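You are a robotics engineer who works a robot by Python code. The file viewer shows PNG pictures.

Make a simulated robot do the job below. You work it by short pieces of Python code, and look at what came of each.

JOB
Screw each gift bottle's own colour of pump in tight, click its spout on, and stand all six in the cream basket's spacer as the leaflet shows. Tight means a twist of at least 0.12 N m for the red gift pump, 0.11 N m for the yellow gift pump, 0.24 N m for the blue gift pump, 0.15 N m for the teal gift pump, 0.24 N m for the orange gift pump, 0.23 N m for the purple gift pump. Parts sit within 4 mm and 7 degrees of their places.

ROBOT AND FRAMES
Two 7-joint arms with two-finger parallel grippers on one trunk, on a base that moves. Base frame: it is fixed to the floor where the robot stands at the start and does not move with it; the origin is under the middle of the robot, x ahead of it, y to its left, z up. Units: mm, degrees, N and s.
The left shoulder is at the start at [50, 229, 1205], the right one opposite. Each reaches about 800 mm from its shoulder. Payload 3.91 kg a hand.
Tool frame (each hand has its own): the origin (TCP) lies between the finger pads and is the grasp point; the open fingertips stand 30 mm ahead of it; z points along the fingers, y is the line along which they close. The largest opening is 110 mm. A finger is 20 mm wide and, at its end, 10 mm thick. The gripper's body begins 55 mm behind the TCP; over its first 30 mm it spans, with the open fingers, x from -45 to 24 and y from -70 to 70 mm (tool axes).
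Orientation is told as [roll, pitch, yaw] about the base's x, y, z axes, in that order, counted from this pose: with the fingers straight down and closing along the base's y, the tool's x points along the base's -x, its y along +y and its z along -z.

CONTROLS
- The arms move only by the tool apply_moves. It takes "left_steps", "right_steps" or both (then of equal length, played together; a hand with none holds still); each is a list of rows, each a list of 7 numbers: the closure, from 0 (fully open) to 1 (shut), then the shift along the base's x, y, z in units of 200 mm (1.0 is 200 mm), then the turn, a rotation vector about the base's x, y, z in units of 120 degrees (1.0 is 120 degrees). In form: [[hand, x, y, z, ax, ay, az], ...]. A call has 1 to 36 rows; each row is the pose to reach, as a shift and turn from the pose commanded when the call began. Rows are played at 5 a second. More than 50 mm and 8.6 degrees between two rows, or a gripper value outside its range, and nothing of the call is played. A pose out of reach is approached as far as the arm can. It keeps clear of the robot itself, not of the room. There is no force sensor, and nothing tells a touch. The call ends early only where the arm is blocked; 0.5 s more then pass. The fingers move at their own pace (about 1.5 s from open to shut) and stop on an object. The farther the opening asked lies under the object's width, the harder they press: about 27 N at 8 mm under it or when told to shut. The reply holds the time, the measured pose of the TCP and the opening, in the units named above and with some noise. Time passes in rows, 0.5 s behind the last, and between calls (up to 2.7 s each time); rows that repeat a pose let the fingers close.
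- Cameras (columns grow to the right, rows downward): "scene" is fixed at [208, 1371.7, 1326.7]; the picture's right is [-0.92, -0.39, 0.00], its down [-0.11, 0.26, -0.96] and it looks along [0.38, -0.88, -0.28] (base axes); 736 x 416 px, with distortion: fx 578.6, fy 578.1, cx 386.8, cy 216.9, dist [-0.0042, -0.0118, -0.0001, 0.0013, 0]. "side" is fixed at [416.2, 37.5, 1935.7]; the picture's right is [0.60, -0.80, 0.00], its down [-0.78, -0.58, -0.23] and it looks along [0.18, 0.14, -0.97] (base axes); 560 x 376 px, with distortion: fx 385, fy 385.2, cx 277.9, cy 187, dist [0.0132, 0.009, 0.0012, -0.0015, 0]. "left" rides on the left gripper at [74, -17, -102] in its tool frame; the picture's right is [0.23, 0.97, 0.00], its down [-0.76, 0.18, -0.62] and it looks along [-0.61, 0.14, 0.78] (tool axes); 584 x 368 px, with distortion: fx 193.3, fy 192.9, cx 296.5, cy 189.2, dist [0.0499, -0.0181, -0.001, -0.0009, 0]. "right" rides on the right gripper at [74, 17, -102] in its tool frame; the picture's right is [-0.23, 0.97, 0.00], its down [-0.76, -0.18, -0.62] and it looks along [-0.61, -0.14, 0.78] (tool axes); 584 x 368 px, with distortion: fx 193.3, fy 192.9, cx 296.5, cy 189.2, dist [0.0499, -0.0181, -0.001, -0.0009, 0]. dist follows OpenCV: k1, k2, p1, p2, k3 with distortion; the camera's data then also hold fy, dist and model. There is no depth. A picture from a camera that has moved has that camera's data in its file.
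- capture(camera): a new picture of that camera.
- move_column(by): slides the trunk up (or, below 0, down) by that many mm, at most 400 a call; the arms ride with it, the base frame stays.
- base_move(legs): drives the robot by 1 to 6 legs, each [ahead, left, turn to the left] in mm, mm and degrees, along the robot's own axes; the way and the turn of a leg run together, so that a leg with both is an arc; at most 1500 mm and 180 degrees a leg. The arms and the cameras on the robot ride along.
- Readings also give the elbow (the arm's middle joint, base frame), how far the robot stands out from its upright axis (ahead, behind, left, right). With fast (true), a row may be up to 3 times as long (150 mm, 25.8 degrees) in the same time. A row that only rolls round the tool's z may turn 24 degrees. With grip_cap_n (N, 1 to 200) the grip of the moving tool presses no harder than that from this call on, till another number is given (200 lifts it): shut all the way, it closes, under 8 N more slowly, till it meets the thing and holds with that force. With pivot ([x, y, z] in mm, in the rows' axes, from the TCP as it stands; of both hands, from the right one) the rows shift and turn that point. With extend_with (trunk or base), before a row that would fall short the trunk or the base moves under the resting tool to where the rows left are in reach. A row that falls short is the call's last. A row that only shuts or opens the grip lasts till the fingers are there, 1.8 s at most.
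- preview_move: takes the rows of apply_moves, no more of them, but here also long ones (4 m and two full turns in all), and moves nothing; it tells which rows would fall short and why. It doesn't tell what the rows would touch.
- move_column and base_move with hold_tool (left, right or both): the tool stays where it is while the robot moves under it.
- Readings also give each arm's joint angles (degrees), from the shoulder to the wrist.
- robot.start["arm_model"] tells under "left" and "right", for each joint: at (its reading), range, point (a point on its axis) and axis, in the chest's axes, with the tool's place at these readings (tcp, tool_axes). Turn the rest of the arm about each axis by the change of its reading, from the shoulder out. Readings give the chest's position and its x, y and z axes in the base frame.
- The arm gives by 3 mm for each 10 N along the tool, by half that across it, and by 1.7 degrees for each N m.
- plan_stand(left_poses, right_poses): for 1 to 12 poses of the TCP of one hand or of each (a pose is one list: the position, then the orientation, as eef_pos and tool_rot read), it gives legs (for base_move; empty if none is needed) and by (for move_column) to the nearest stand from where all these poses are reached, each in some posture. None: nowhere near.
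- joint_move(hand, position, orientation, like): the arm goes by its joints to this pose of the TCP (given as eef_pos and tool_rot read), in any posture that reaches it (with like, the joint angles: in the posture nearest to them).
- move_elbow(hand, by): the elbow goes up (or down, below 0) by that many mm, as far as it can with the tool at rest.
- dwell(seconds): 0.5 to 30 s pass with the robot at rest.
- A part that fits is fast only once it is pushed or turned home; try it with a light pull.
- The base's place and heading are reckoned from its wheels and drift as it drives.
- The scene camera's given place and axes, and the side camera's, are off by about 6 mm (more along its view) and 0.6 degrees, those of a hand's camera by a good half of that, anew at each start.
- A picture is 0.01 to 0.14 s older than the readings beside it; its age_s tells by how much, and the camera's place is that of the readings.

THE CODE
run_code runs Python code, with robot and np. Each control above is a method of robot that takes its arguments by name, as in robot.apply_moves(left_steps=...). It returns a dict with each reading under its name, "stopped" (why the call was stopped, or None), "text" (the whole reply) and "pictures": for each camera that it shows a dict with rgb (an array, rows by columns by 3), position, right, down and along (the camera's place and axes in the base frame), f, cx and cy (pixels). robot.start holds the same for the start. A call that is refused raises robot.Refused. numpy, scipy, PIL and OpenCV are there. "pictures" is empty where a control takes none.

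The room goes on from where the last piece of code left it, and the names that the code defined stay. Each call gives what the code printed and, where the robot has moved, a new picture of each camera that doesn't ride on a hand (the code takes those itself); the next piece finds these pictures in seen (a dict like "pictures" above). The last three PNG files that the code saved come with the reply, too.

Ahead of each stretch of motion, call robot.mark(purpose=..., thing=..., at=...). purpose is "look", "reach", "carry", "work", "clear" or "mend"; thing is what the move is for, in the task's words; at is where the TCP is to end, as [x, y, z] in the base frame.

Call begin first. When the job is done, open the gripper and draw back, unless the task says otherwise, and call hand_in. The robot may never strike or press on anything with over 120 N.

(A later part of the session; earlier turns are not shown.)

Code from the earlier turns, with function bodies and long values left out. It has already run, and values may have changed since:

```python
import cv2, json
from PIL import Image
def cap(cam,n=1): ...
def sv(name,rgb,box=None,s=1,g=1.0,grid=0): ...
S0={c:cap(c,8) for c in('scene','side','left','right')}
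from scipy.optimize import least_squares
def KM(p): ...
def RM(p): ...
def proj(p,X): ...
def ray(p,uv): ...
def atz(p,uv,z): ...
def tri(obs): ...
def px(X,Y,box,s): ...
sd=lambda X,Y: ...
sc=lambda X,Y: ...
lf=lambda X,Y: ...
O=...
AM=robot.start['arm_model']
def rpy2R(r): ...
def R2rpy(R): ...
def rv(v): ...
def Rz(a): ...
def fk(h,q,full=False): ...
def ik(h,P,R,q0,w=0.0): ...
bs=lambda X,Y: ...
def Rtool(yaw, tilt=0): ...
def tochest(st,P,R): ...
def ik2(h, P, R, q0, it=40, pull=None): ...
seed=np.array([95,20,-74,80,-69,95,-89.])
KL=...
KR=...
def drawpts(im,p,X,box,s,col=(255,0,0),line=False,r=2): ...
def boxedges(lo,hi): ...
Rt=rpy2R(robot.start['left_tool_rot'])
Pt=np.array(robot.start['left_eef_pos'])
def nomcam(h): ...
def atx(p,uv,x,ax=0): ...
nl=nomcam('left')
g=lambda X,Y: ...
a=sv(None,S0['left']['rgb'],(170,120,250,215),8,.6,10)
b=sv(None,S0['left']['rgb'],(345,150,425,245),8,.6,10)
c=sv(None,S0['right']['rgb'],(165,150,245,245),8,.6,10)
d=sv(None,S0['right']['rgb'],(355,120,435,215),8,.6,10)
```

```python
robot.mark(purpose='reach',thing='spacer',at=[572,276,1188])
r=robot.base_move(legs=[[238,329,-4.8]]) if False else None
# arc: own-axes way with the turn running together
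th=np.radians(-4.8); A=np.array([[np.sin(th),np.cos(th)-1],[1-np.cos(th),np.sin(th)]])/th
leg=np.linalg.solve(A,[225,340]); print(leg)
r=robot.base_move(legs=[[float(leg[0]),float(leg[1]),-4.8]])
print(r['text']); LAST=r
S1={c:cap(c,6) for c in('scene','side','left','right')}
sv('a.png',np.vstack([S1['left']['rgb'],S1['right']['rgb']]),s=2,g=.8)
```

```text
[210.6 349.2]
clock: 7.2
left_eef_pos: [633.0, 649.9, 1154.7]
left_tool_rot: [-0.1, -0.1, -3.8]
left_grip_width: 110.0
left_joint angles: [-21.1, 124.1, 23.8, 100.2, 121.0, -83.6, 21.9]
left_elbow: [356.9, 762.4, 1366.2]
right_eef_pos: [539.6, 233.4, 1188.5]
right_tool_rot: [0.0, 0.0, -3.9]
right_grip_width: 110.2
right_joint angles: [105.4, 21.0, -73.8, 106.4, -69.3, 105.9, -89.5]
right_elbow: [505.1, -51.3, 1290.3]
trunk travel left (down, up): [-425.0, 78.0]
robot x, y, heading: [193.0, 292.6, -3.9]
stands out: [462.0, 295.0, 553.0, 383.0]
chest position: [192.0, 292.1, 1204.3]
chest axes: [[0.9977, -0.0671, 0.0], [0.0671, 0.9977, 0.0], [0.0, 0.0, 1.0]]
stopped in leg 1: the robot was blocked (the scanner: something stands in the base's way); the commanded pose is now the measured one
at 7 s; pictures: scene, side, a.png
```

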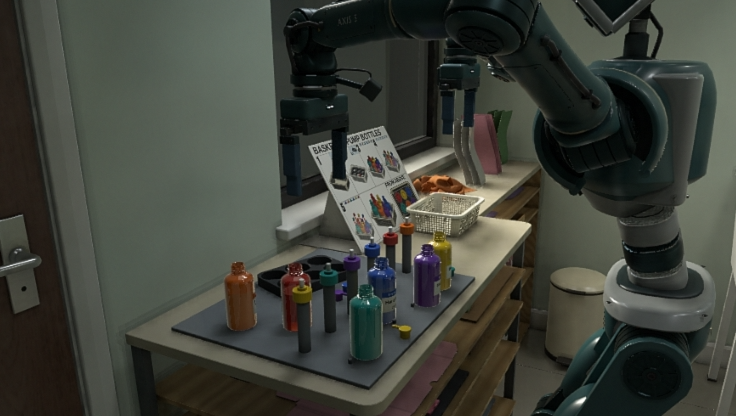

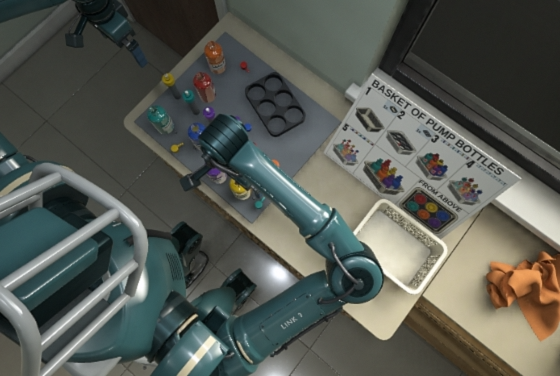

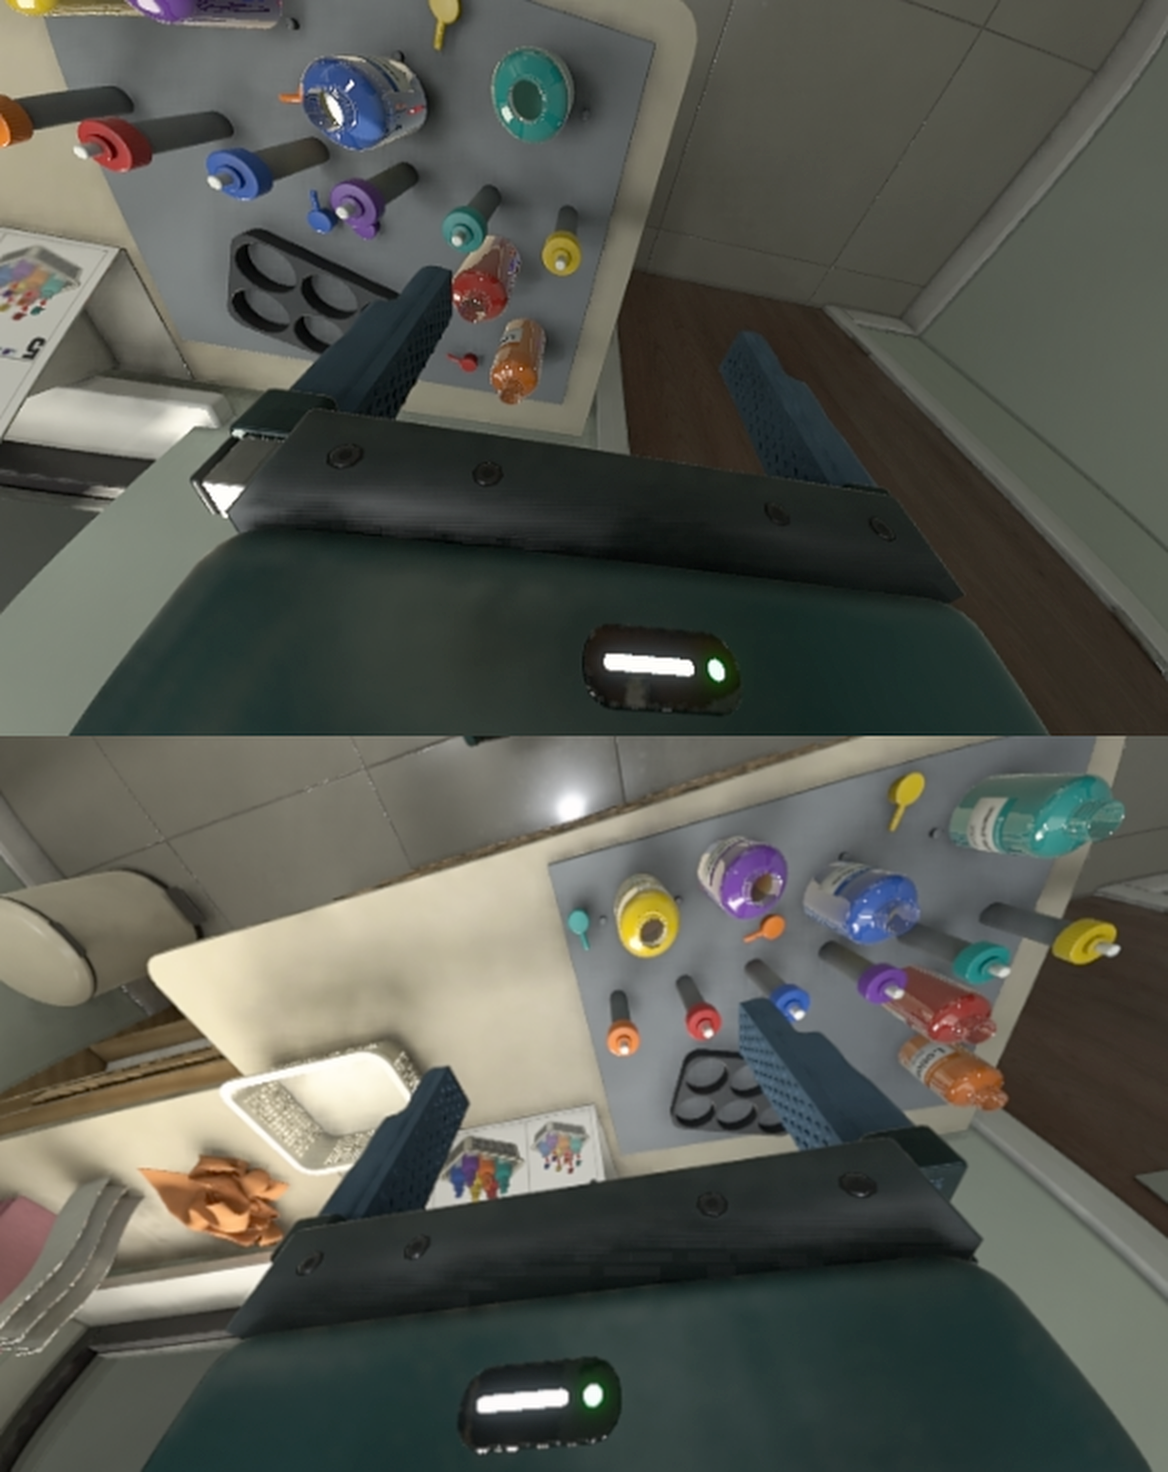

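```python
R1=r
sv('a.png',S1['left']['rgb'],(0,0,170,190),7,.7,10)
sv('b.png',S1['left']['rgb'],(160,0,340,210),7,.7,10)
sv('c.png',S1['right']['rgb'],(265,0,570,220),5,.7,10)
for h in('left','right'):
    p=S1[h]; Rt=rpy2R(r[h+'_tool_rot']); Pt=np.array(r[h+'_eef_pos'])
    print(h,Rt.T@(p['position']-Pt)); print(np.round(RM(p)@Rt,4).tolist())
```

```text
left [  71.1  -18.7 -101.7]
[[0.2277, 0.9737, -0.0018], [-0.7615, 0.1769, -0.6235], [-0.6068, 0.1433, 0.7818]]
right [  73.5   18.1 -102.1]
[[-0.2273, 0.9738, -0.0022], [-0.7614, -0.1791, -0.623], [-0.6071, -0.1399, 0.7822]]
at 7 s; pictures: a.png, b.png, c.png
```

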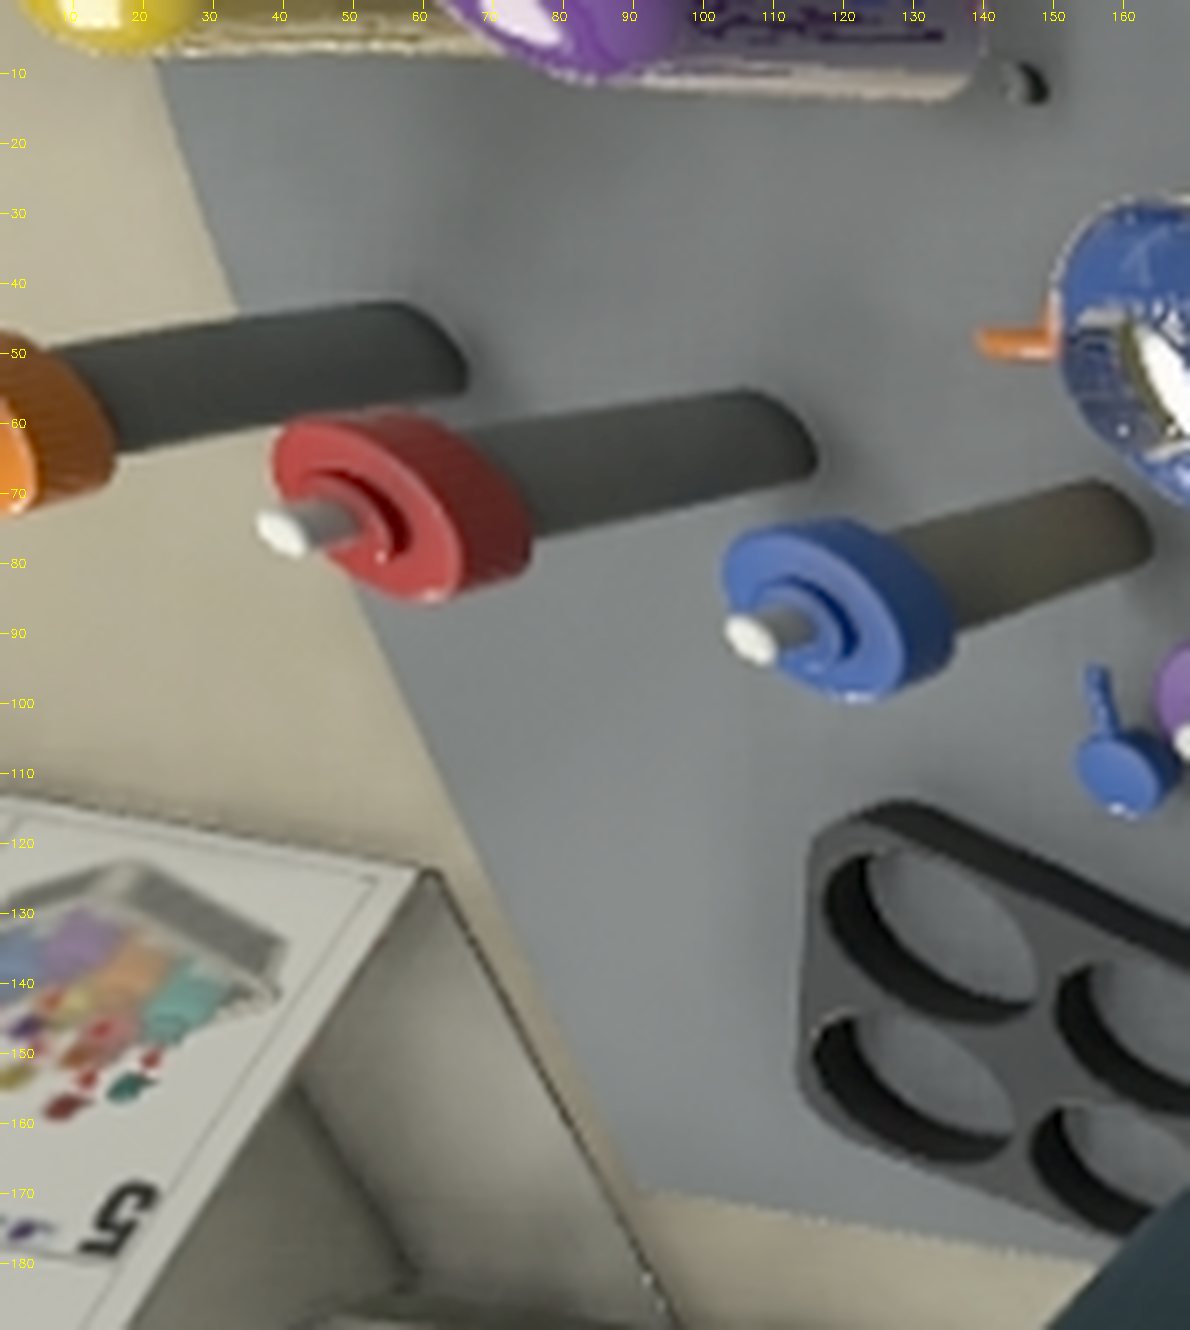

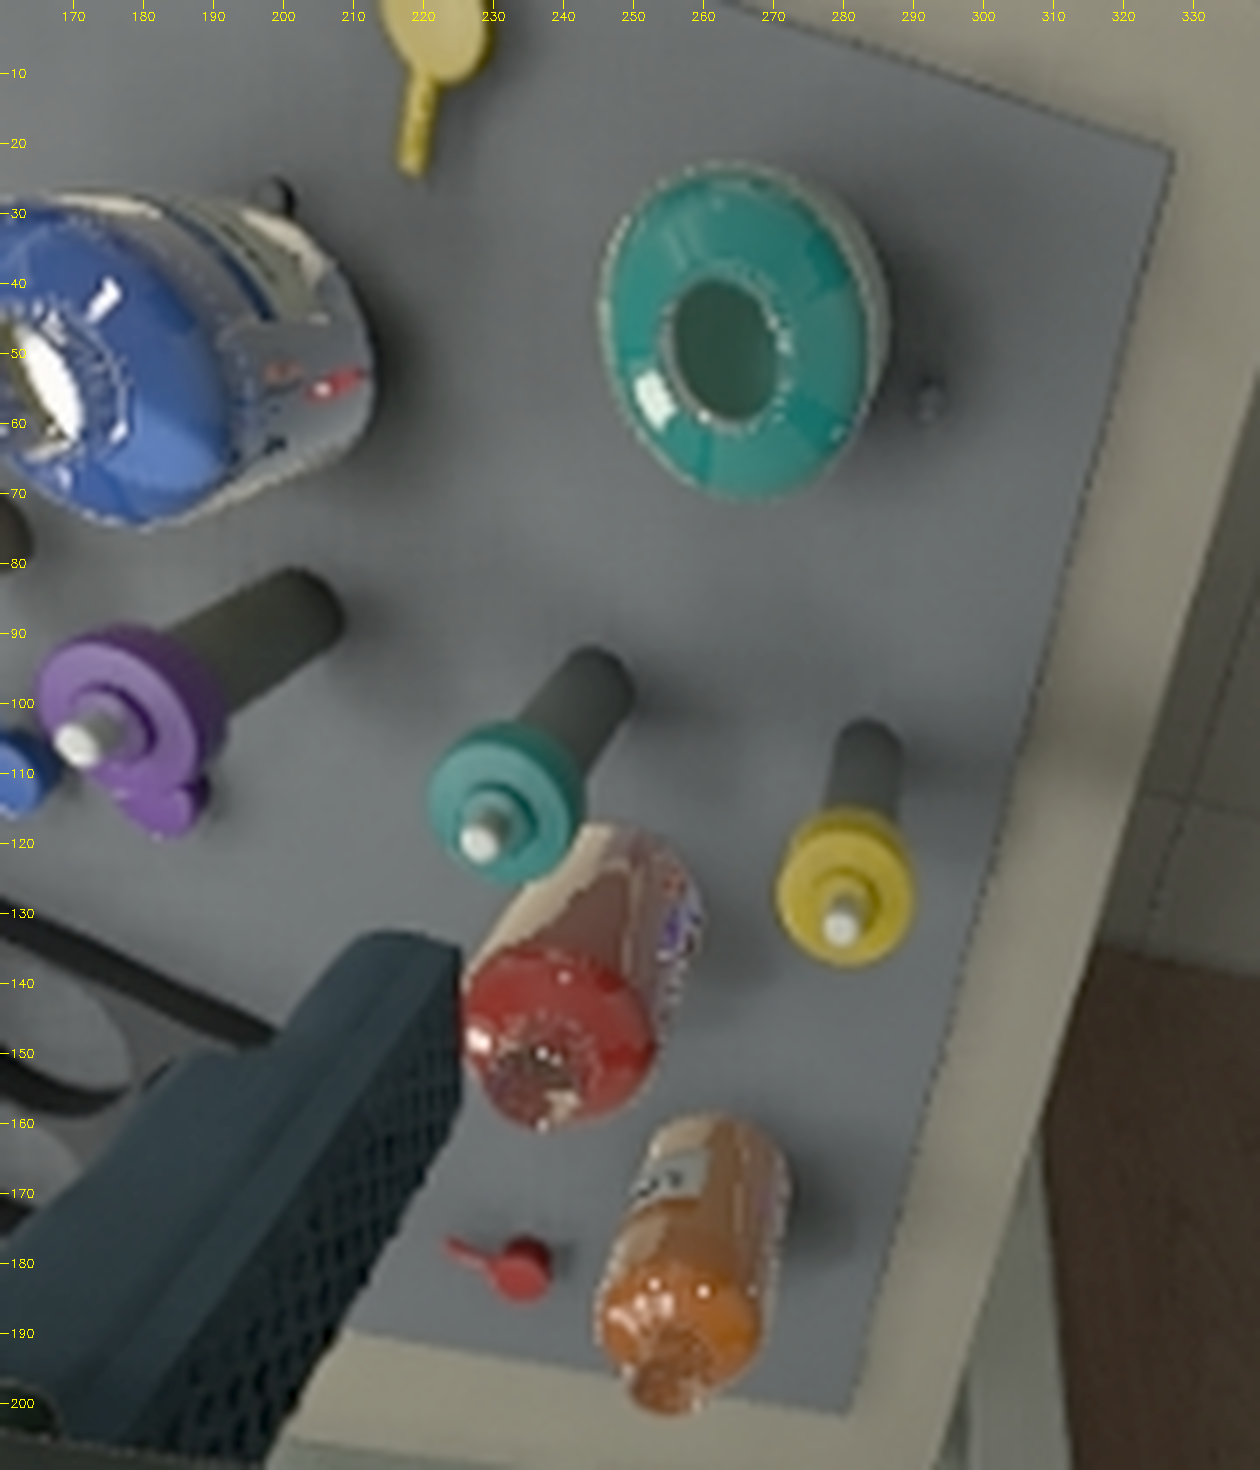

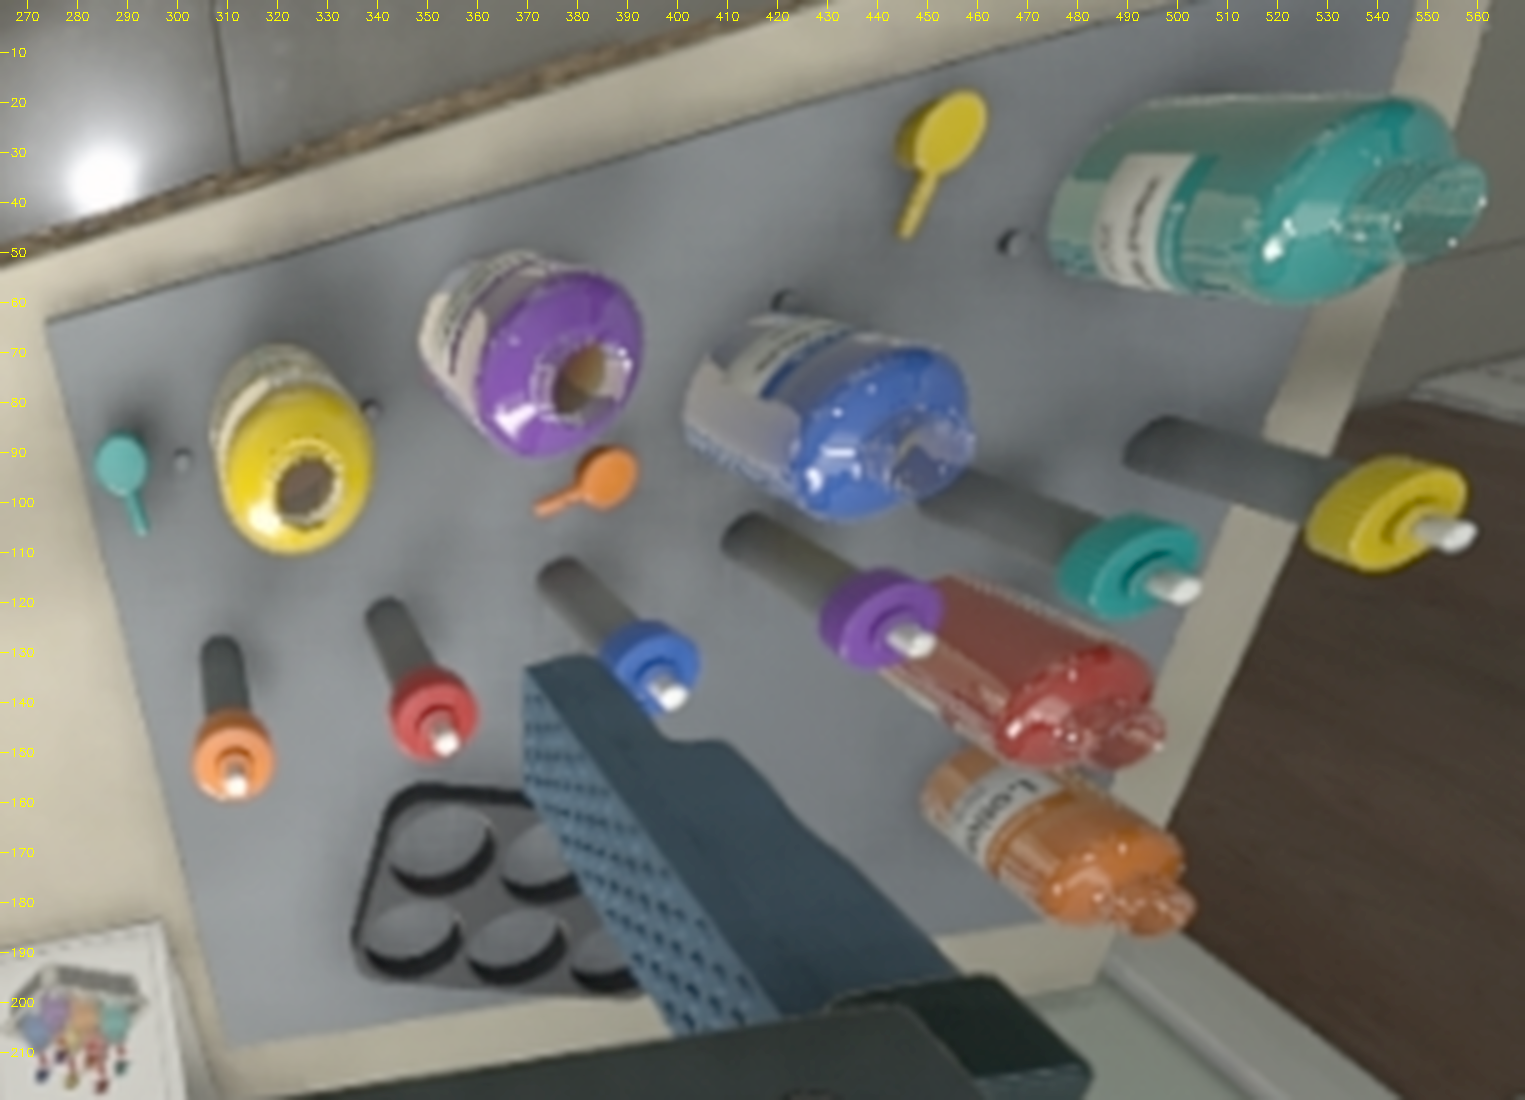

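```python
lb=lambda X,Y:px(X,Y,(310,60),5); lc=lambda X,Y:px(X,Y,(160,110),4)
TL,_=tri([(S0['side'],lb(312,68)),(S0['scene'],lc(592,146))]); TR,_=tri([(S0['side'],lb(1058,592)),(S0['scene'],lc(893,65))]); BL,_=tri([(S0['side'],lb(68,465)),(S0['scene'],lc(808,578))])
print(TL,TR,BL)
def rect(p,O,U,V,u0,u1,v0,v1,s):
    us=np.arange(u0,u1,1/s); vs=np.arange(v0,v1,1/s); uu,vv=np.meshgrid(us,vs)
    X=O+uu.reshape(-1,1)*U+vv.reshape(-1,1)*V; uv=proj(p,X).astype(np.float32)
    return cv2.remap(p['rgb'],uv[:,0].reshape(uu.shape),uv[:,1].reshape(uu.shape),cv2.INTER_LANCZOS4)
U=(TR-TL)/np.linalg.norm(TR-TL); V=(BL-TL)/np.linalg.norm(BL-TL); print(np.linalg.norm(TR-TL),np.linalg.norm(BL-TL))
sdA=cap('side',30)
def ct(im,lo=.5,hi=99.5,g=.8):
    a,b=np.percentile(im,[lo,hi]); return (255*np.clip((im-a)/(b-a),0,1)**g).astype(np.uint8)
Image.fromarray(ct(rect(sdA,TL,U,V,0,430,0,310,3.2))).save('a.png')
Image.fromarray(np.vstack([ct(rect(S0['left'],TL,U,V,100,440,150,310,4)),ct(rect(S1['right'],TL,U,V,-10,330,150,310,4))])).save('b.png')
Image.fromarray(ct(rect(cap('scene',30),TL,U,V,0,430,0,310,3.2))).save('c.png')
```

```text
[ 941.1  142.2 1091.8] [ 919.1 -271.5 1094. ] [794.9 147.2 831.5]
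414.3271610098141 298.5851080100399
at 7 s; pictures: a.png, b.png, c.png
```

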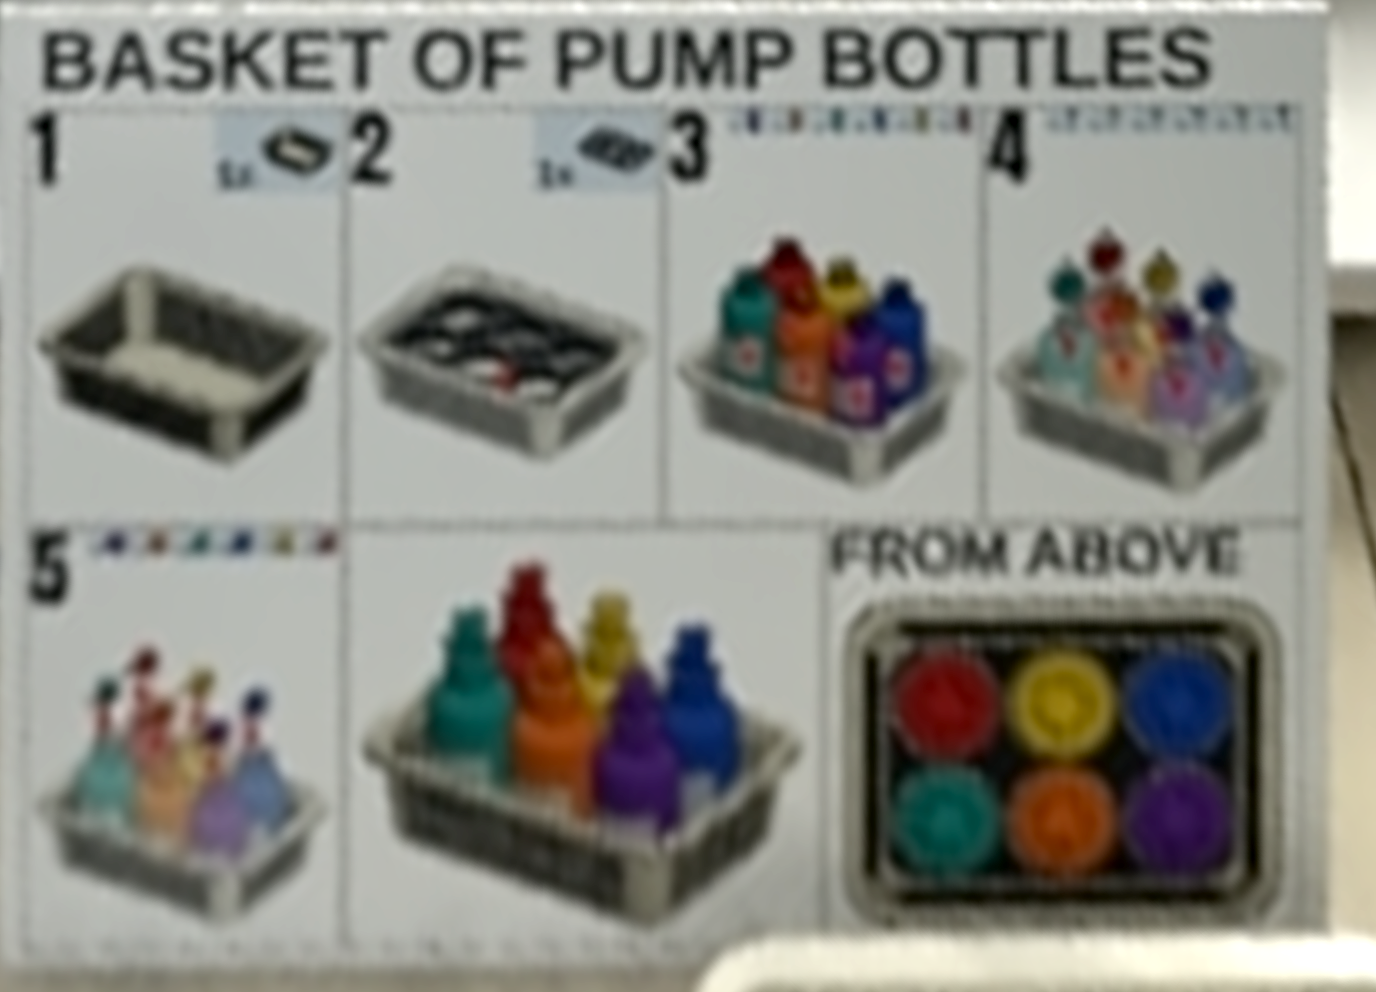

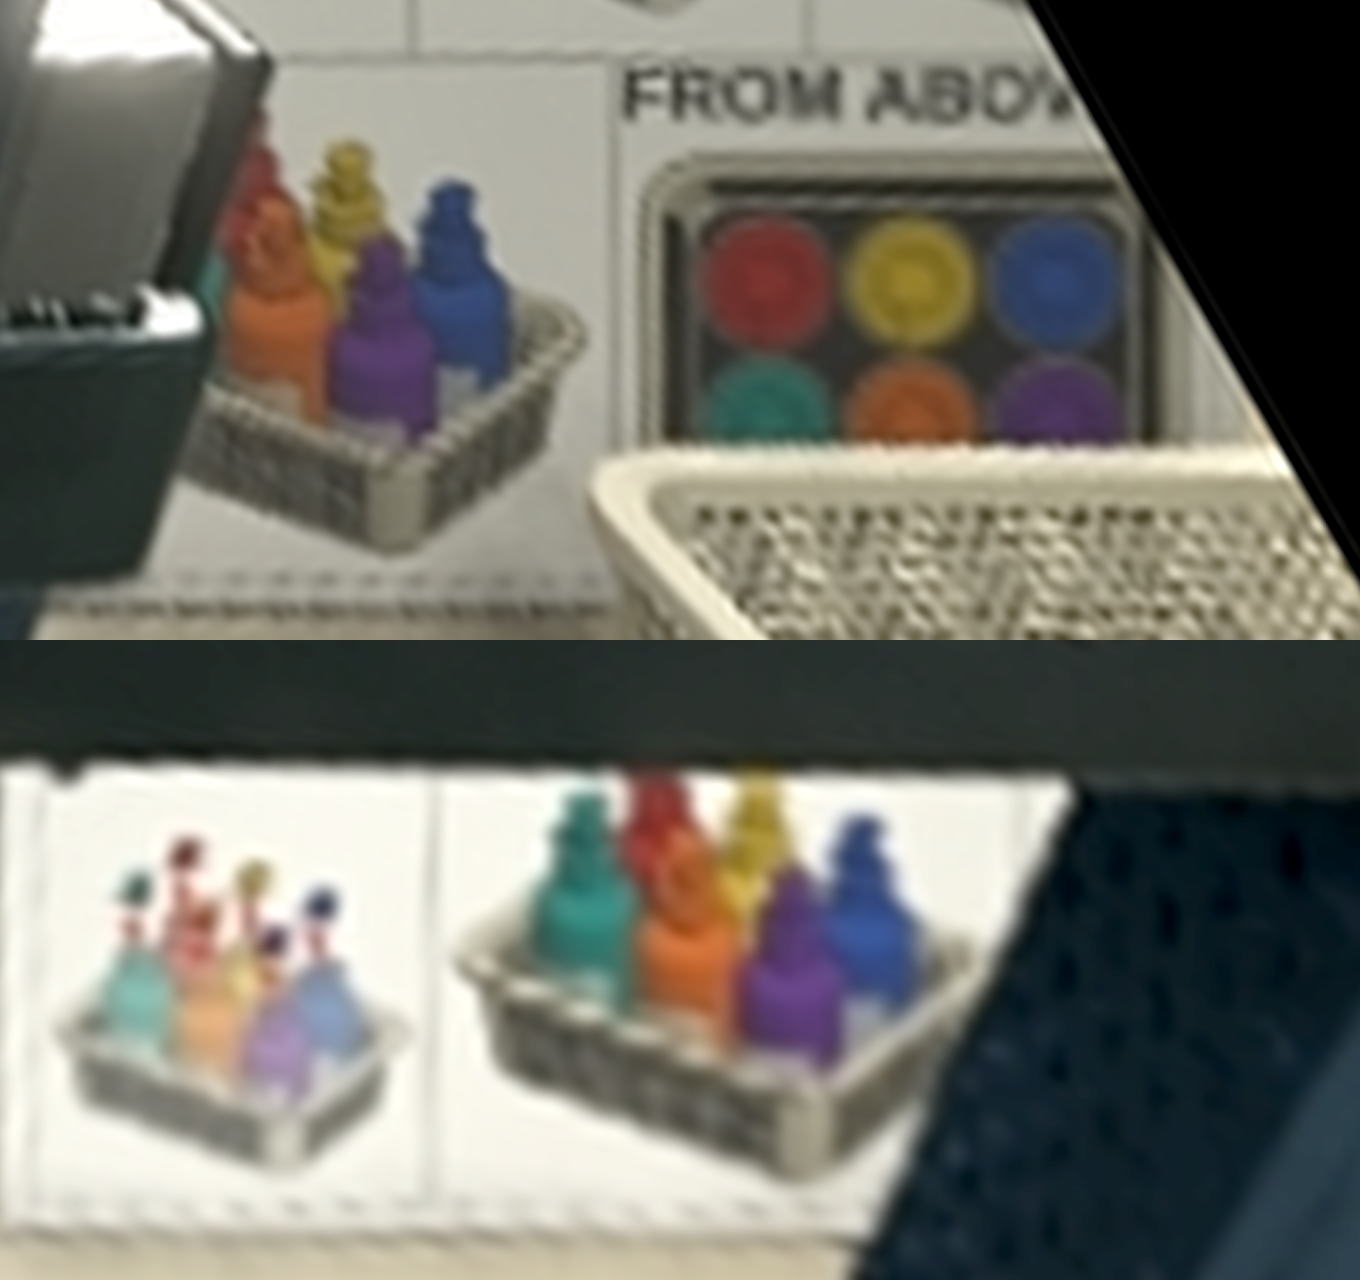

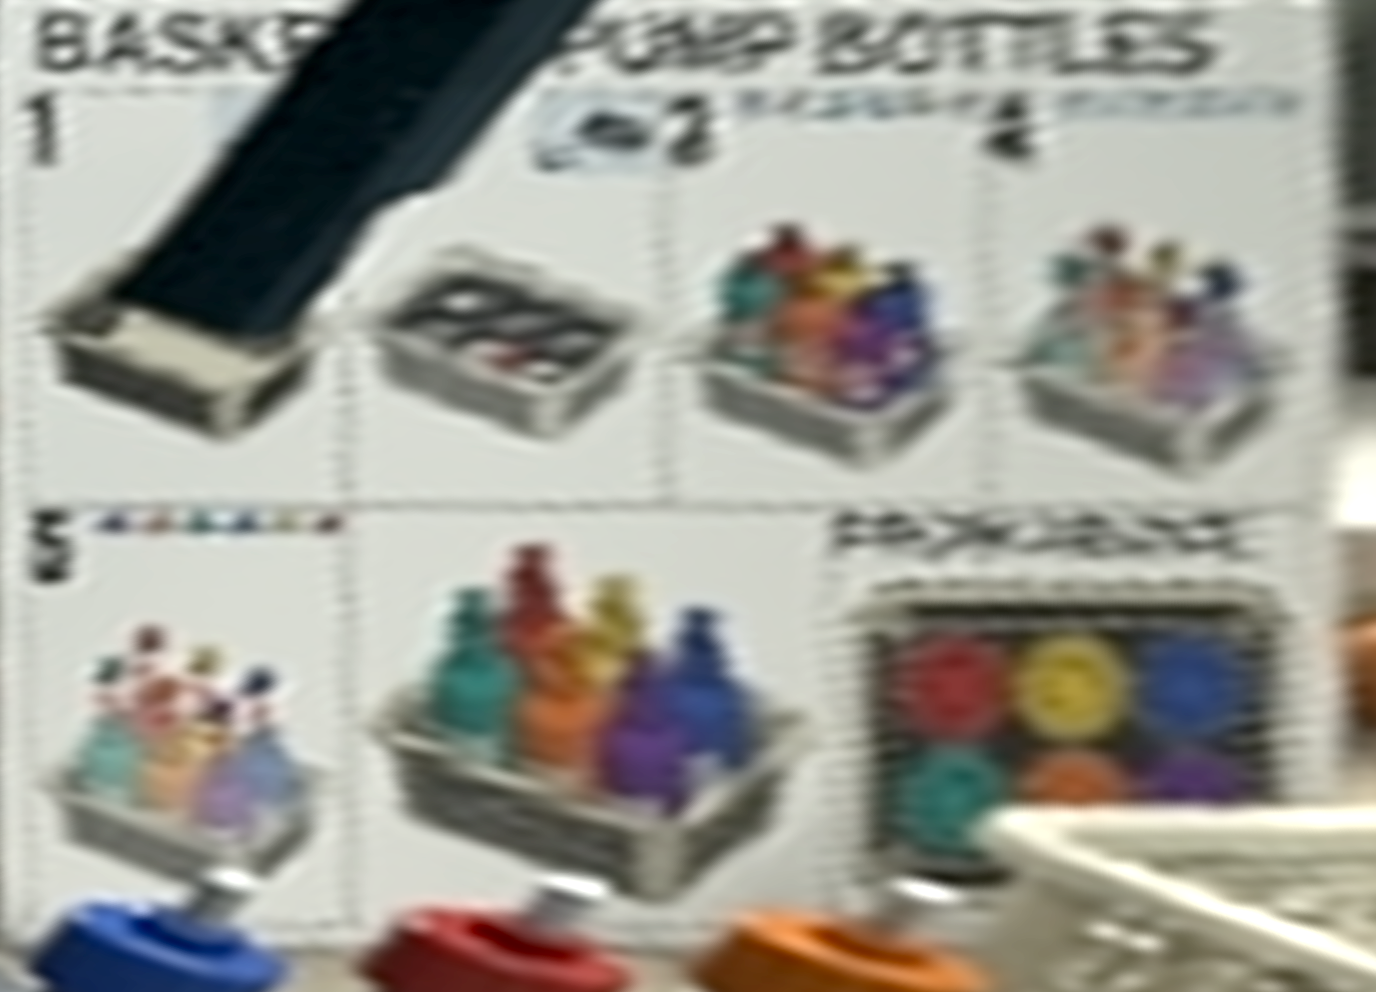

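```python
NOM={h:nomcam(h) for h in('left','right')}
def toolpose(p,h):
    R=RM(p).T@RM(NOM[h]); return p['position']-R@NOM[h]['position'],R
def mk(p,pos,Rm):
    q=dict(p); q.update(position=np.array(pos,float),right=Rm[0],down=Rm[1],along=Rm[2]); return q
def stemblob(p,uv,rad=3.2,it=4):
    im=p['rgb'].astype(float); w0=im.min(2); u,v=uv
    for _ in range(it):
        x0,x1,y0,y1=int(u-rad-2),int(u+rad+3),int(v-rad-2),int(v+rad+3)
        xx,yy=np.meshgrid(np.arange(x0,x1),np.arange(y0,y1)); m=(xx-u)**2+(yy-v)**2<=rad**2
        w=w0[y0:y1,x0:x1]; top=w[m].max(); ww=np.clip(w-0.68*top,0,0.22*top)*m
        u,v=(ww*xx).sum()/ww.sum(),(ww*yy).sum()/ww.sum()
    return (u,v)
VIEWS=[]
def addview(p,cam,ep,obs,auto=True):
    o={}
    for k,uv in obs.items():
        if k.startswith('stem') and auto:
            n=stemblob(p,uv,rad=2.6 if cam=='side' else 4); 
            if np.hypot(n[0]-uv[0],n[1]-uv[1])>.6: print(cam,k,np.array(uv),np.array(n))
            uv=n
        o[k]=np.array(uv,float)
    VIEWS.append(dict(p=p,cam=cam,ep=ep,obs=o))
for c in('side','scene','left'):
    ob={k:o[c] for k,o in O.items() if c in o and not k.startswith('neck')}
    if c=='side': ob.update(sp_r=sd(742,270),sp_b=sd(766,642),mat_bl=sd(632,70))
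    addview(S0[c],c,0,ob)
rr=lambda X,Y:px(X,Y,(385,80),6)
addview(S0['right'],'right',0,dict(stem_r=rr(543,716),stem_b=rr(785,690),stem_p=rr(1025,664),sp_y=rr(1066,177),sp_t=rr(160,388),mat_fr=rr(112,254),sp_r=rr(701,820),sp_p=rr(602,620)))
la=lambda X,Y:px(X,Y,(0,0),7); lb2=lambda X,Y:px(X,Y,(160,0),7); rc=lambda X,Y:px(X,Y,(265,0),5)
addview(S1['left'],'left',1,dict(stem_r=la(283,535),stem_b=la(750,640),stem_p=lb2(77,745),stem_t=lb2(479,843),stem_y=lb2(841,928),sp_b=la(1116,779),sp_r=lb2(521,1277),mat_fl=lb2(1173,152),mat_bl=lb2(848,1413),mat_br=la(643,1187)))
addview(S1['right'],'right',1,dict(stem_o=rc(236,785),stem_r=rc(446,742),stem_b=rc(673,697),stem_p=rc(919,644),stem_t=rc(1184,590),stem_y=rc(1459,536),sp_y=rc(950,132),sp_o=rc(609,477),sp_t=rc(122,466),mat_fr=rc(47,324),mat_br=rc(230,1047)))
TIPS={'left':[((10,-55,30),px(445,122,(170,120),8)),((-10,-55,30),px(445,298,(170,120),8)),((10,55,30),px(208,125,(345,150),8)),((-10,55,30),px(120,262,(345,150),8))],
      'right':[((10,-55,30),px(476,122,(165,150),8)),((-10,-55,30),px(558,270,(165,150),8)),((10,55,30),px(120,112,(355,120),8)),((-10,55,30),px(120,295,(355,120),8))]}
CAL={c:np.zeros(6) for c in('left','right','side','scene')}
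def corr(p,c): # correction in the camera's own axes
    Rm=RM(p); return mk(p,p['position']+Rm.T@c[:3],rv(c[3:])@Rm)
def movecam(p,t,R,about):
    return mk(p,about+R@(p['position']-about)+t,RM(p)@R.T)
PTS={}; EP=np.zeros(3)
def viewcam(v,cal,ep,dv):
    p=corr(v['p'],cal[v['cam']])
    if dv is not None: p=movecam(p,dv[:3],rv(dv[3:]),toolpose(v['p'],v['cam'])[0])
    if v['ep']==0: p=movecam(p,np.r_[ep[:2],0],Rz(ep[2]),np.array([193.,293,0]))
    return p
def BA(sp=0.5,sr=0.08,verbose=True):
    global EP
    names=sorted({k for v in VIEWS for k in v['obs']})
    for k in names:
        if k not in PTS: PTS[k]=tri([(viewcam(v,CAL,EP,None),v['obs'][k]) for v in VIEWS if k in v['obs']])[0]
    hv=[i for i,v in enumerate(VIEWS) if v['cam'] in NOM]; cams=list(CAL)
    x0=np.r_[np.concatenate([CAL[c] for c in cams]),EP,np.zeros(3),np.zeros(6*len(hv)),np.concatenate([PTS[k] for k in names])]
    def un(x): return {c:x[6*i:6*i+6] for i,c in enumerate(cams)},x[24:27],x[27:30],{j:x[30+6*i:36+6*i] for i,j in enumerate(hv)},dict(zip(names,x[30+6*len(hv):].reshape(-1,3)))
    def f(x,rep=False):
        cal,ep,fd,dv,pts=un(x); r=[]
        for i,v in enumerate(VIEWS):
            p=viewcam(v,cal,ep,dv.get(i)); ks=list(v['obs']); e=proj(p,[pts[k] for k in ks])-np.array([v['obs'][k] for k in ks])
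            if rep: print(i,v['cam'],'rms %.2f'%np.sqrt((e**2).mean()),'worst',ks[np.abs(e).max(1).argmax()],'%.2f'%np.abs(e).max(),np.round(dv[i],2).tolist() if i in dv else '')
            r.append((e/np.array([.2 if k.startswith('stem') else .35 for k in ks])[:,None]).ravel())
        for h in NOM:
            p=corr(NOM[h],cal[h]); X=np.array([a for a,b in TIPS[h]],float); X=X+np.c_[np.sign(X[:,0])*fd[0],np.sign(X[:,1])*fd[1],np.ones(len(X))*fd[2]]
            e=proj(p,X)-np.array([b for a,b in TIPS[h]]); r.append(e.ravel()/.4)
            if rep: print('tips',h,e.ravel())
            r.append(cal[h]/np.array([2.5,2.5,3,.35,.35,.35]))
        for c in('side','scene'): r.append(cal[c]/np.array([5,5,8,.6,.6,.6]))
        r.append(ep/np.array([8,8,.6])); r.append(fd/np.array([.5,.5,1.]))
        for j in hv: r.append(dv[j]/np.array([sp,sp,sp,sr,sr,sr]))
        for pre,sg in(('stem',.25),('sp_',.3),('mat',.5)):
            z=np.array([pts[k][2] for k in names if k.startswith(pre)]); r.append((z-z.mean())/sg)
        return np.concatenate(r)
    s=least_squares(f,x0,loss='soft_l1',f_scale=2.,x_scale='jac'); cal,EP,fd,dv,pts=un(s.x); CAL.update(cal); PTS.update(pts)
    for j in hv: VIEWS[j]['dv']=dv[j]
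    if verbose:
        f(s.x,True); print({c:np.round(v,2).tolist() for c,v in CAL.items()},np.round(EP,2).tolist(),fd)
        for k in names: print(k,PTS[k],end='; ')
BA()
```

```text
scene stem_b [371.8 237.2] [374.6 237. ]
scene stem_r [390.2 226.8] [388.3 227.5]
0 side rms 0.15 worst mat_fr 0.32 
1 scene rms 0.76 worst stem_b 2.83 
2 left rms 0.17 worst stem_r 0.37 [-0.09, -0.21, 0.16, -0.0, -0.01, -0.02]
3 right rms 0.16 worst mat_fr 0.34 [0.07, 0.21, 0.03, -0.0, -0.01, 0.04]
4 left rms 0.12 worst sp_r 0.27 [-0.29, 0.11, -0.36, 0.03, 0.01, 0.0]
5 right rms 0.10 worst sp_t 0.33 [0.27, -0.13, 0.19, -0.01, -0.01, -0.06]
tips left [-0.  -0.1  0.1  0.4 -0.5 -0.5  0.4  0.5]
tips right [ 0.   0.1 -0.1 -0.2  0.   0.  -0.  -0.1]
{'left': [-2.6, -1.38, -0.47, 0.27, -0.19, -0.3], 'right': [1.87, -1.15, 0.26, 0.24, 0.41, -0.11], 'side': [3.58, 1.48, -2.66, -0.28, 0.03, -0.45], 'scene': [-4.69, 5.76, -5.66, 0.15, -0.09, -0.37]} [3.39, 4.73, 0.14] [-0.8  0.3 -0.4]
mat_bl [958.5 652.4 823. ]; mat_br [920.8 164.7 823.1]; mat_fl [541.1 684.5 823.3]; mat_fr [503.7 198.3 822.8]; sp_b [729.9 383.2 843. ]; sp_o [623.9 406.3 843. ]; sp_p [728.9 425.4 843. ]; sp_r [889.6 521.7 842.9]; sp_t [556.7 213.  843. ]; sp_y [545.8 519.8 842.9]; stem_b [667.5 389.3 956.1]; stem_o [655.  230.3 956.1]; stem_p [673.6 469.1 956. ]; stem_r [661.6 310.1 955.9]; stem_t [679.8 548.6 956.1]; stem_y [686.1 628.5 956. ];
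at 7 s; pictures: none, as the robot has not moved
```

```python
VIEWS[1]['obs']['stem_b']=np.array(sc(811,163)); VIEWS[1]['obs']['stem_r']=np.array(sc(903,111))
BA()
def vc(i): v=VIEWS[i]; return viewcam(v,CAL,EP,v.get('dv'))
def cc(p,cam):
    return viewcam(dict(p=p,cam=cam,ep=0 if cam in('side','scene') else 1),CAL,EP,None)
from scipy.ndimage import map_coordinates
def circ(c,r,n=40,a0=0,a1=360,R=np.eye(3)):
    a=np.radians(np.linspace(a0,a1,n)); return np.array(c)+np.c_[r*np.cos(a),r*np.sin(a),0*a]@R.T
def rrect(c,a,b,r,yaw,n=8,m=14):
    out=[]
    cs=[(a-r,b-r,0),(-(a-r),b-r,90),(-(a-r),-(b-r),180),(a-r,-(b-r),270)]
    arcs=[circ([x,y,0],r,n,t,t+90) for x,y,t in cs]
    for i in range(4):
        out.append(arcs[i]); out.append(np.linspace(arcs[i][-1],arcs[(i+1)%4][0],m)[1:-1 if i<3 else None])
    return np.array(c)+np.vstack(out)@Rz(yaw).T
def handmask(p,h,width):
    m=np.zeros(p['rgb'].shape[:2],np.uint8); n=corr(NOM[h],CAL[h]); w=width/2
    for lo,hi in(([-10.5,w-.5,0],[10.5,w+10,31]),([-10.5,-w-10,0],[10.5,-w+.5,31]),([-10.5,w-.5,-57],[10.5,w+16,3]),([-10.5,-w-16,-57],[10.5,-w+.5,3]),([-13,w-2,-60],[13,w+16,-42]),([-13,-w-16,-60],[13,-w+2,-42])):
        X=np.array([e for ab in boxedges(lo,hi) for e in ab]); cv2.fillConvexPoly(m,cv2.convexHull(proj(n,X).round().astype(np.int32)),1)
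    poly=[(155,203),(447,243),(484,298),(530,368),(30,368),(118,264)] if h=='left' else [(146,240),(452,200),(490,262),(570,368),(60,368),(114,298)]
    cv2.fillPoly(m,[np.array(poly,np.int32)],1); return cv2.dilate(m,np.ones((3,3),np.uint8))>0
def edges(p,curves,rng,thr=4,mask=None,img=None):
    im=p['rgb'].astype(float) if img is None else img; out=[]
    if im.ndim==2: im=im[...,None]
    ts=np.arange(-rng-1,rng+1.01,.25); H,W=im.shape[:2]
    for ci,X in enumerate(curves):
        uv=proj(p,X); t=np.gradient(uv,axis=0); n=np.c_[-t[:,1],t[:,0]]; n/=np.linalg.norm(n,axis=1)[:,None]+1e-9
        S=uv[:,None]+ts[None,:,None]*n[:,None]
        v=np.stack([map_coordinates(im[...,k],[S[...,1],S[...,0]],order=1,mode='nearest') for k in range(im.shape[2])],-1)
        g=np.linalg.norm(v[:,4:]-v[:,:-4],axis=2); tt=ts[2:-2]
        front=((X-p['position'])@p['along'])>10
        for j in range(len(X)):
            if not(front[j] and 2<uv[j,0]<W-3 and 2<uv[j,1]<H-3): continue
            if mask is not None and mask[int(uv[j,1]+.5),int(uv[j,0]+.5)]: continue
            k=np.argmax(g[j]*np.exp(-.5*(tt/(rng*1.3))**2))
            if g[j,k]<thr or k<2 or k>len(tt)-3: continue
            a=max(0,k-4);b=k+5; w=np.clip(g[j,a:b]-.6*g[j,k],0,None); d=(w*tt[a:b]).sum()/w.sum()
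            out.append((ci,j,uv[j]+d*n[j],n[j]))
    return out
def fitmodel(fn,x0,views,sig,rngs=(3,2,1.5,1.2),thr=5):
    # fn(x,p)->list of curves; views: list of (p,mask[,img])
    x=np.array(x0,float); x0=x.copy(); sig=np.array(sig,float)
    for rg in rngs:
        E=[edges(v[0],fn(x,v[0]),rg,thr,v[1],v[2] if len(v)>2 else None) for v in views]
        def f(x):
            r=[]
            for v,e in zip(views,E):
                if not e: continue
                C=fn(x,v[0]); uv=proj(v[0],np.array([C[a][b] for a,b,_,_ in e]))
                r.append(((uv-np.array([q[2] for q in e]))*np.array([q[3] for q in e])).sum(1)/.35)
            return np.concatenate(r+[(x-x0)/sig])
        s=least_squares(f,x,loss='cauchy',x_scale=sig); x=s.x
    rr_=s.fun[:-len(x)]*.35
    return x,(len(rr_),round(float(np.median(abs(rr_))),2))
def overlay(p,curves,s=None,pad=12,g=.75,size=620,col=(255,255,0),dots=True):
    uv=np.vstack([proj(p,c) for c in curves]); H,W=p['rgb'].shape[:2]
    x0,y0=np.clip(uv.min(0)-pad,0,[W-20,H-20]).astype(int); x1,y1=np.clip(uv.max(0)+pad,[x0+20,y0+20],[W,H]).astype(int)
    s=s or max(1,min(14,size//max(x1-x0,y1-y0))); s=int(s); box=(int(x0),int(y0),int(x1),int(y1)); im=sv(None,p['rgb'],box,s,g,10 if s>3 else 20)
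    for c in curves: drawpts(im,p,c,box,s,col,not dots,1)
    return im
def tile(name,ims,cols=2):
    rows=[]
    for i in range(0,len(ims),cols):
        r=ims[i:i+cols]; h=max(a.shape[0] for a in r); rows.append(np.hstack([np.pad(a,((0,h-a.shape[0]+3),(0,3),(0,0))) for a in r]))
    w=max(a.shape[1] for a in rows); Image.fromarray(np.vstack([np.pad(a,((0,0),(0,w-a.shape[1]),(0,0))) for a in rows])).save(name)
def spacer_c(x,p=None):
    cx,cy,z,yaw,pitch,rh,a,b,rc_=x; c=np.array([cx,cy,z])
    return [circ(c+Rz(yaw)@np.array([i*pitch/2,j*pitch,0]),rh,36) for i in(-1,1) for j in(-1,0,1)]+[rrect(c,a,b,rc_,yaw)]
hs=np.array([atz(vc(0),sd(*q),843) for q in [(820,430),(921,377),(982,470),(880,524),(940,621),(1044,564)]]); print('\n',hs)
vs=[(vc(0),None),(vc(4),handmask(vc(4),'left',110)),(vc(5),handmask(vc(5),'right',110))]
SPC,q=fitmodel(spacer_c,[*hs.mean(0),-23.5,61.5,27,64,95,20],vs,[5,5,4,3,2,2,4,4,6],rngs=(2,1.5,1.2,1,1)); print(SPC,q)
tile('a.png',[overlay(v,spacer_c(SPC)) for v in(vc(0),vc(4),vc(5),vc(1))])
def basket_c(x,p=None):
    cx,cy,z,yaw,a,b,r,w=x; return [rrect([cx,cy,z-2],a,b,r,yaw),rrect([cx,cy,z],a-w,b-w,r-w,yaw)]
vs=[(vc(0),None),(vc(2),handmask(vc(2),'left',110)),(vc(3),handmask(vc(3),'right',110)),(vc(5),handmask(vc(5),'right',110)),(vc(1),None)]
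BSK,q=fitmodel(basket_c,[686,-168,890,-3.5,84,115,25,8],vs,[6,6,6,3,5,5,6,3],rngs=(3,2,1.5,1.2,1)); print(BSK,q)
tile('b.png',[overlay(v,basket_c(BSK),g=1,col=(255,0,0)) for v in(vc(0),vc(2),vc(5),vc(1))])
```

```text
0 side rms 0.15 worst mat_fr 0.31 
1 scene rms 0.14 worst sp_y 0.26 
2 left rms 0.18 worst stem_r 0.43 [-0.09, -0.21, 0.18, 0.0, -0.01, -0.02]
3 right rms 0.16 worst mat_fr 0.35 [0.07, 0.23, 0.02, -0.0, -0.01, 0.04]
4 left rms 0.11 worst mat_fl 0.28 [-0.27, 0.14, -0.37, 0.03, 0.01, -0.0]
5 right rms 0.11 worst sp_t 0.33 [0.26, -0.16, 0.19, -0.01, -0.01, -0.06]
tips left [-0.  -0.1  0.1  0.4 -0.6 -0.5  0.4  0.5]
tips right [ 0.   0.1 -0.1 -0.2  0.   0.  -0.  -0.1]
{'left': [-2.5, -1.34, -0.42, 0.25, -0.15, -0.3], 'right': [1.88, -1.16, 0.33, 0.24, 0.41, -0.11], 'side': [3.61, 1.4, -2.45, -0.27, 0.03, -0.46], 'scene': [-3.98, 5.01, -4.85, 0.19, -0.05, -0.34]} [3.43, 4.69, 0.15] [-0.8  0.3 -0.4]
mat_bl [958.2 652.2 823.2]; mat_br [920.5 164.6 823.2]; mat_fl [541.  684.3 823.5]; mat_fr [503.7 198.3 822.9]; sp_b [729.8 383.  843.1]; sp_o [623.9 406.2 843. ]; sp_p [728.9 425.4 843. ]; sp_r [889.4 521.5 843. ]; sp_t [556.7 212.9 843. ]; sp_y [545.8 519.6 843. ]; stem_b [667.6 389.3 956. ]; stem_o [655.1 230.3 956. ]; stem_p [673.6 469.  956. ]; stem_r [661.3 309.9 956.1]; stem_t [679.8 548.5 956.1]; stem_y [686.  628.4 956. ]; 
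 [[839.3 432.1 843. ]
 [894.6 407.8 843. ]
 [870.7 351.1 843. ]
 [815.4 375.6 843. ]
 [790.6 319.2 843. ]
 [847.2 294.8 843. ]]
[841.3 362.2 847.4 -23.   61.8  28.7  62.   93.6  19.3] (603, 0.25)
[ 685.9 -166.5  887.6   -3.    85.3  115.1   28.7   10.3] (561, 0.25)
at 7 s; pictures: a.png, b.png
```

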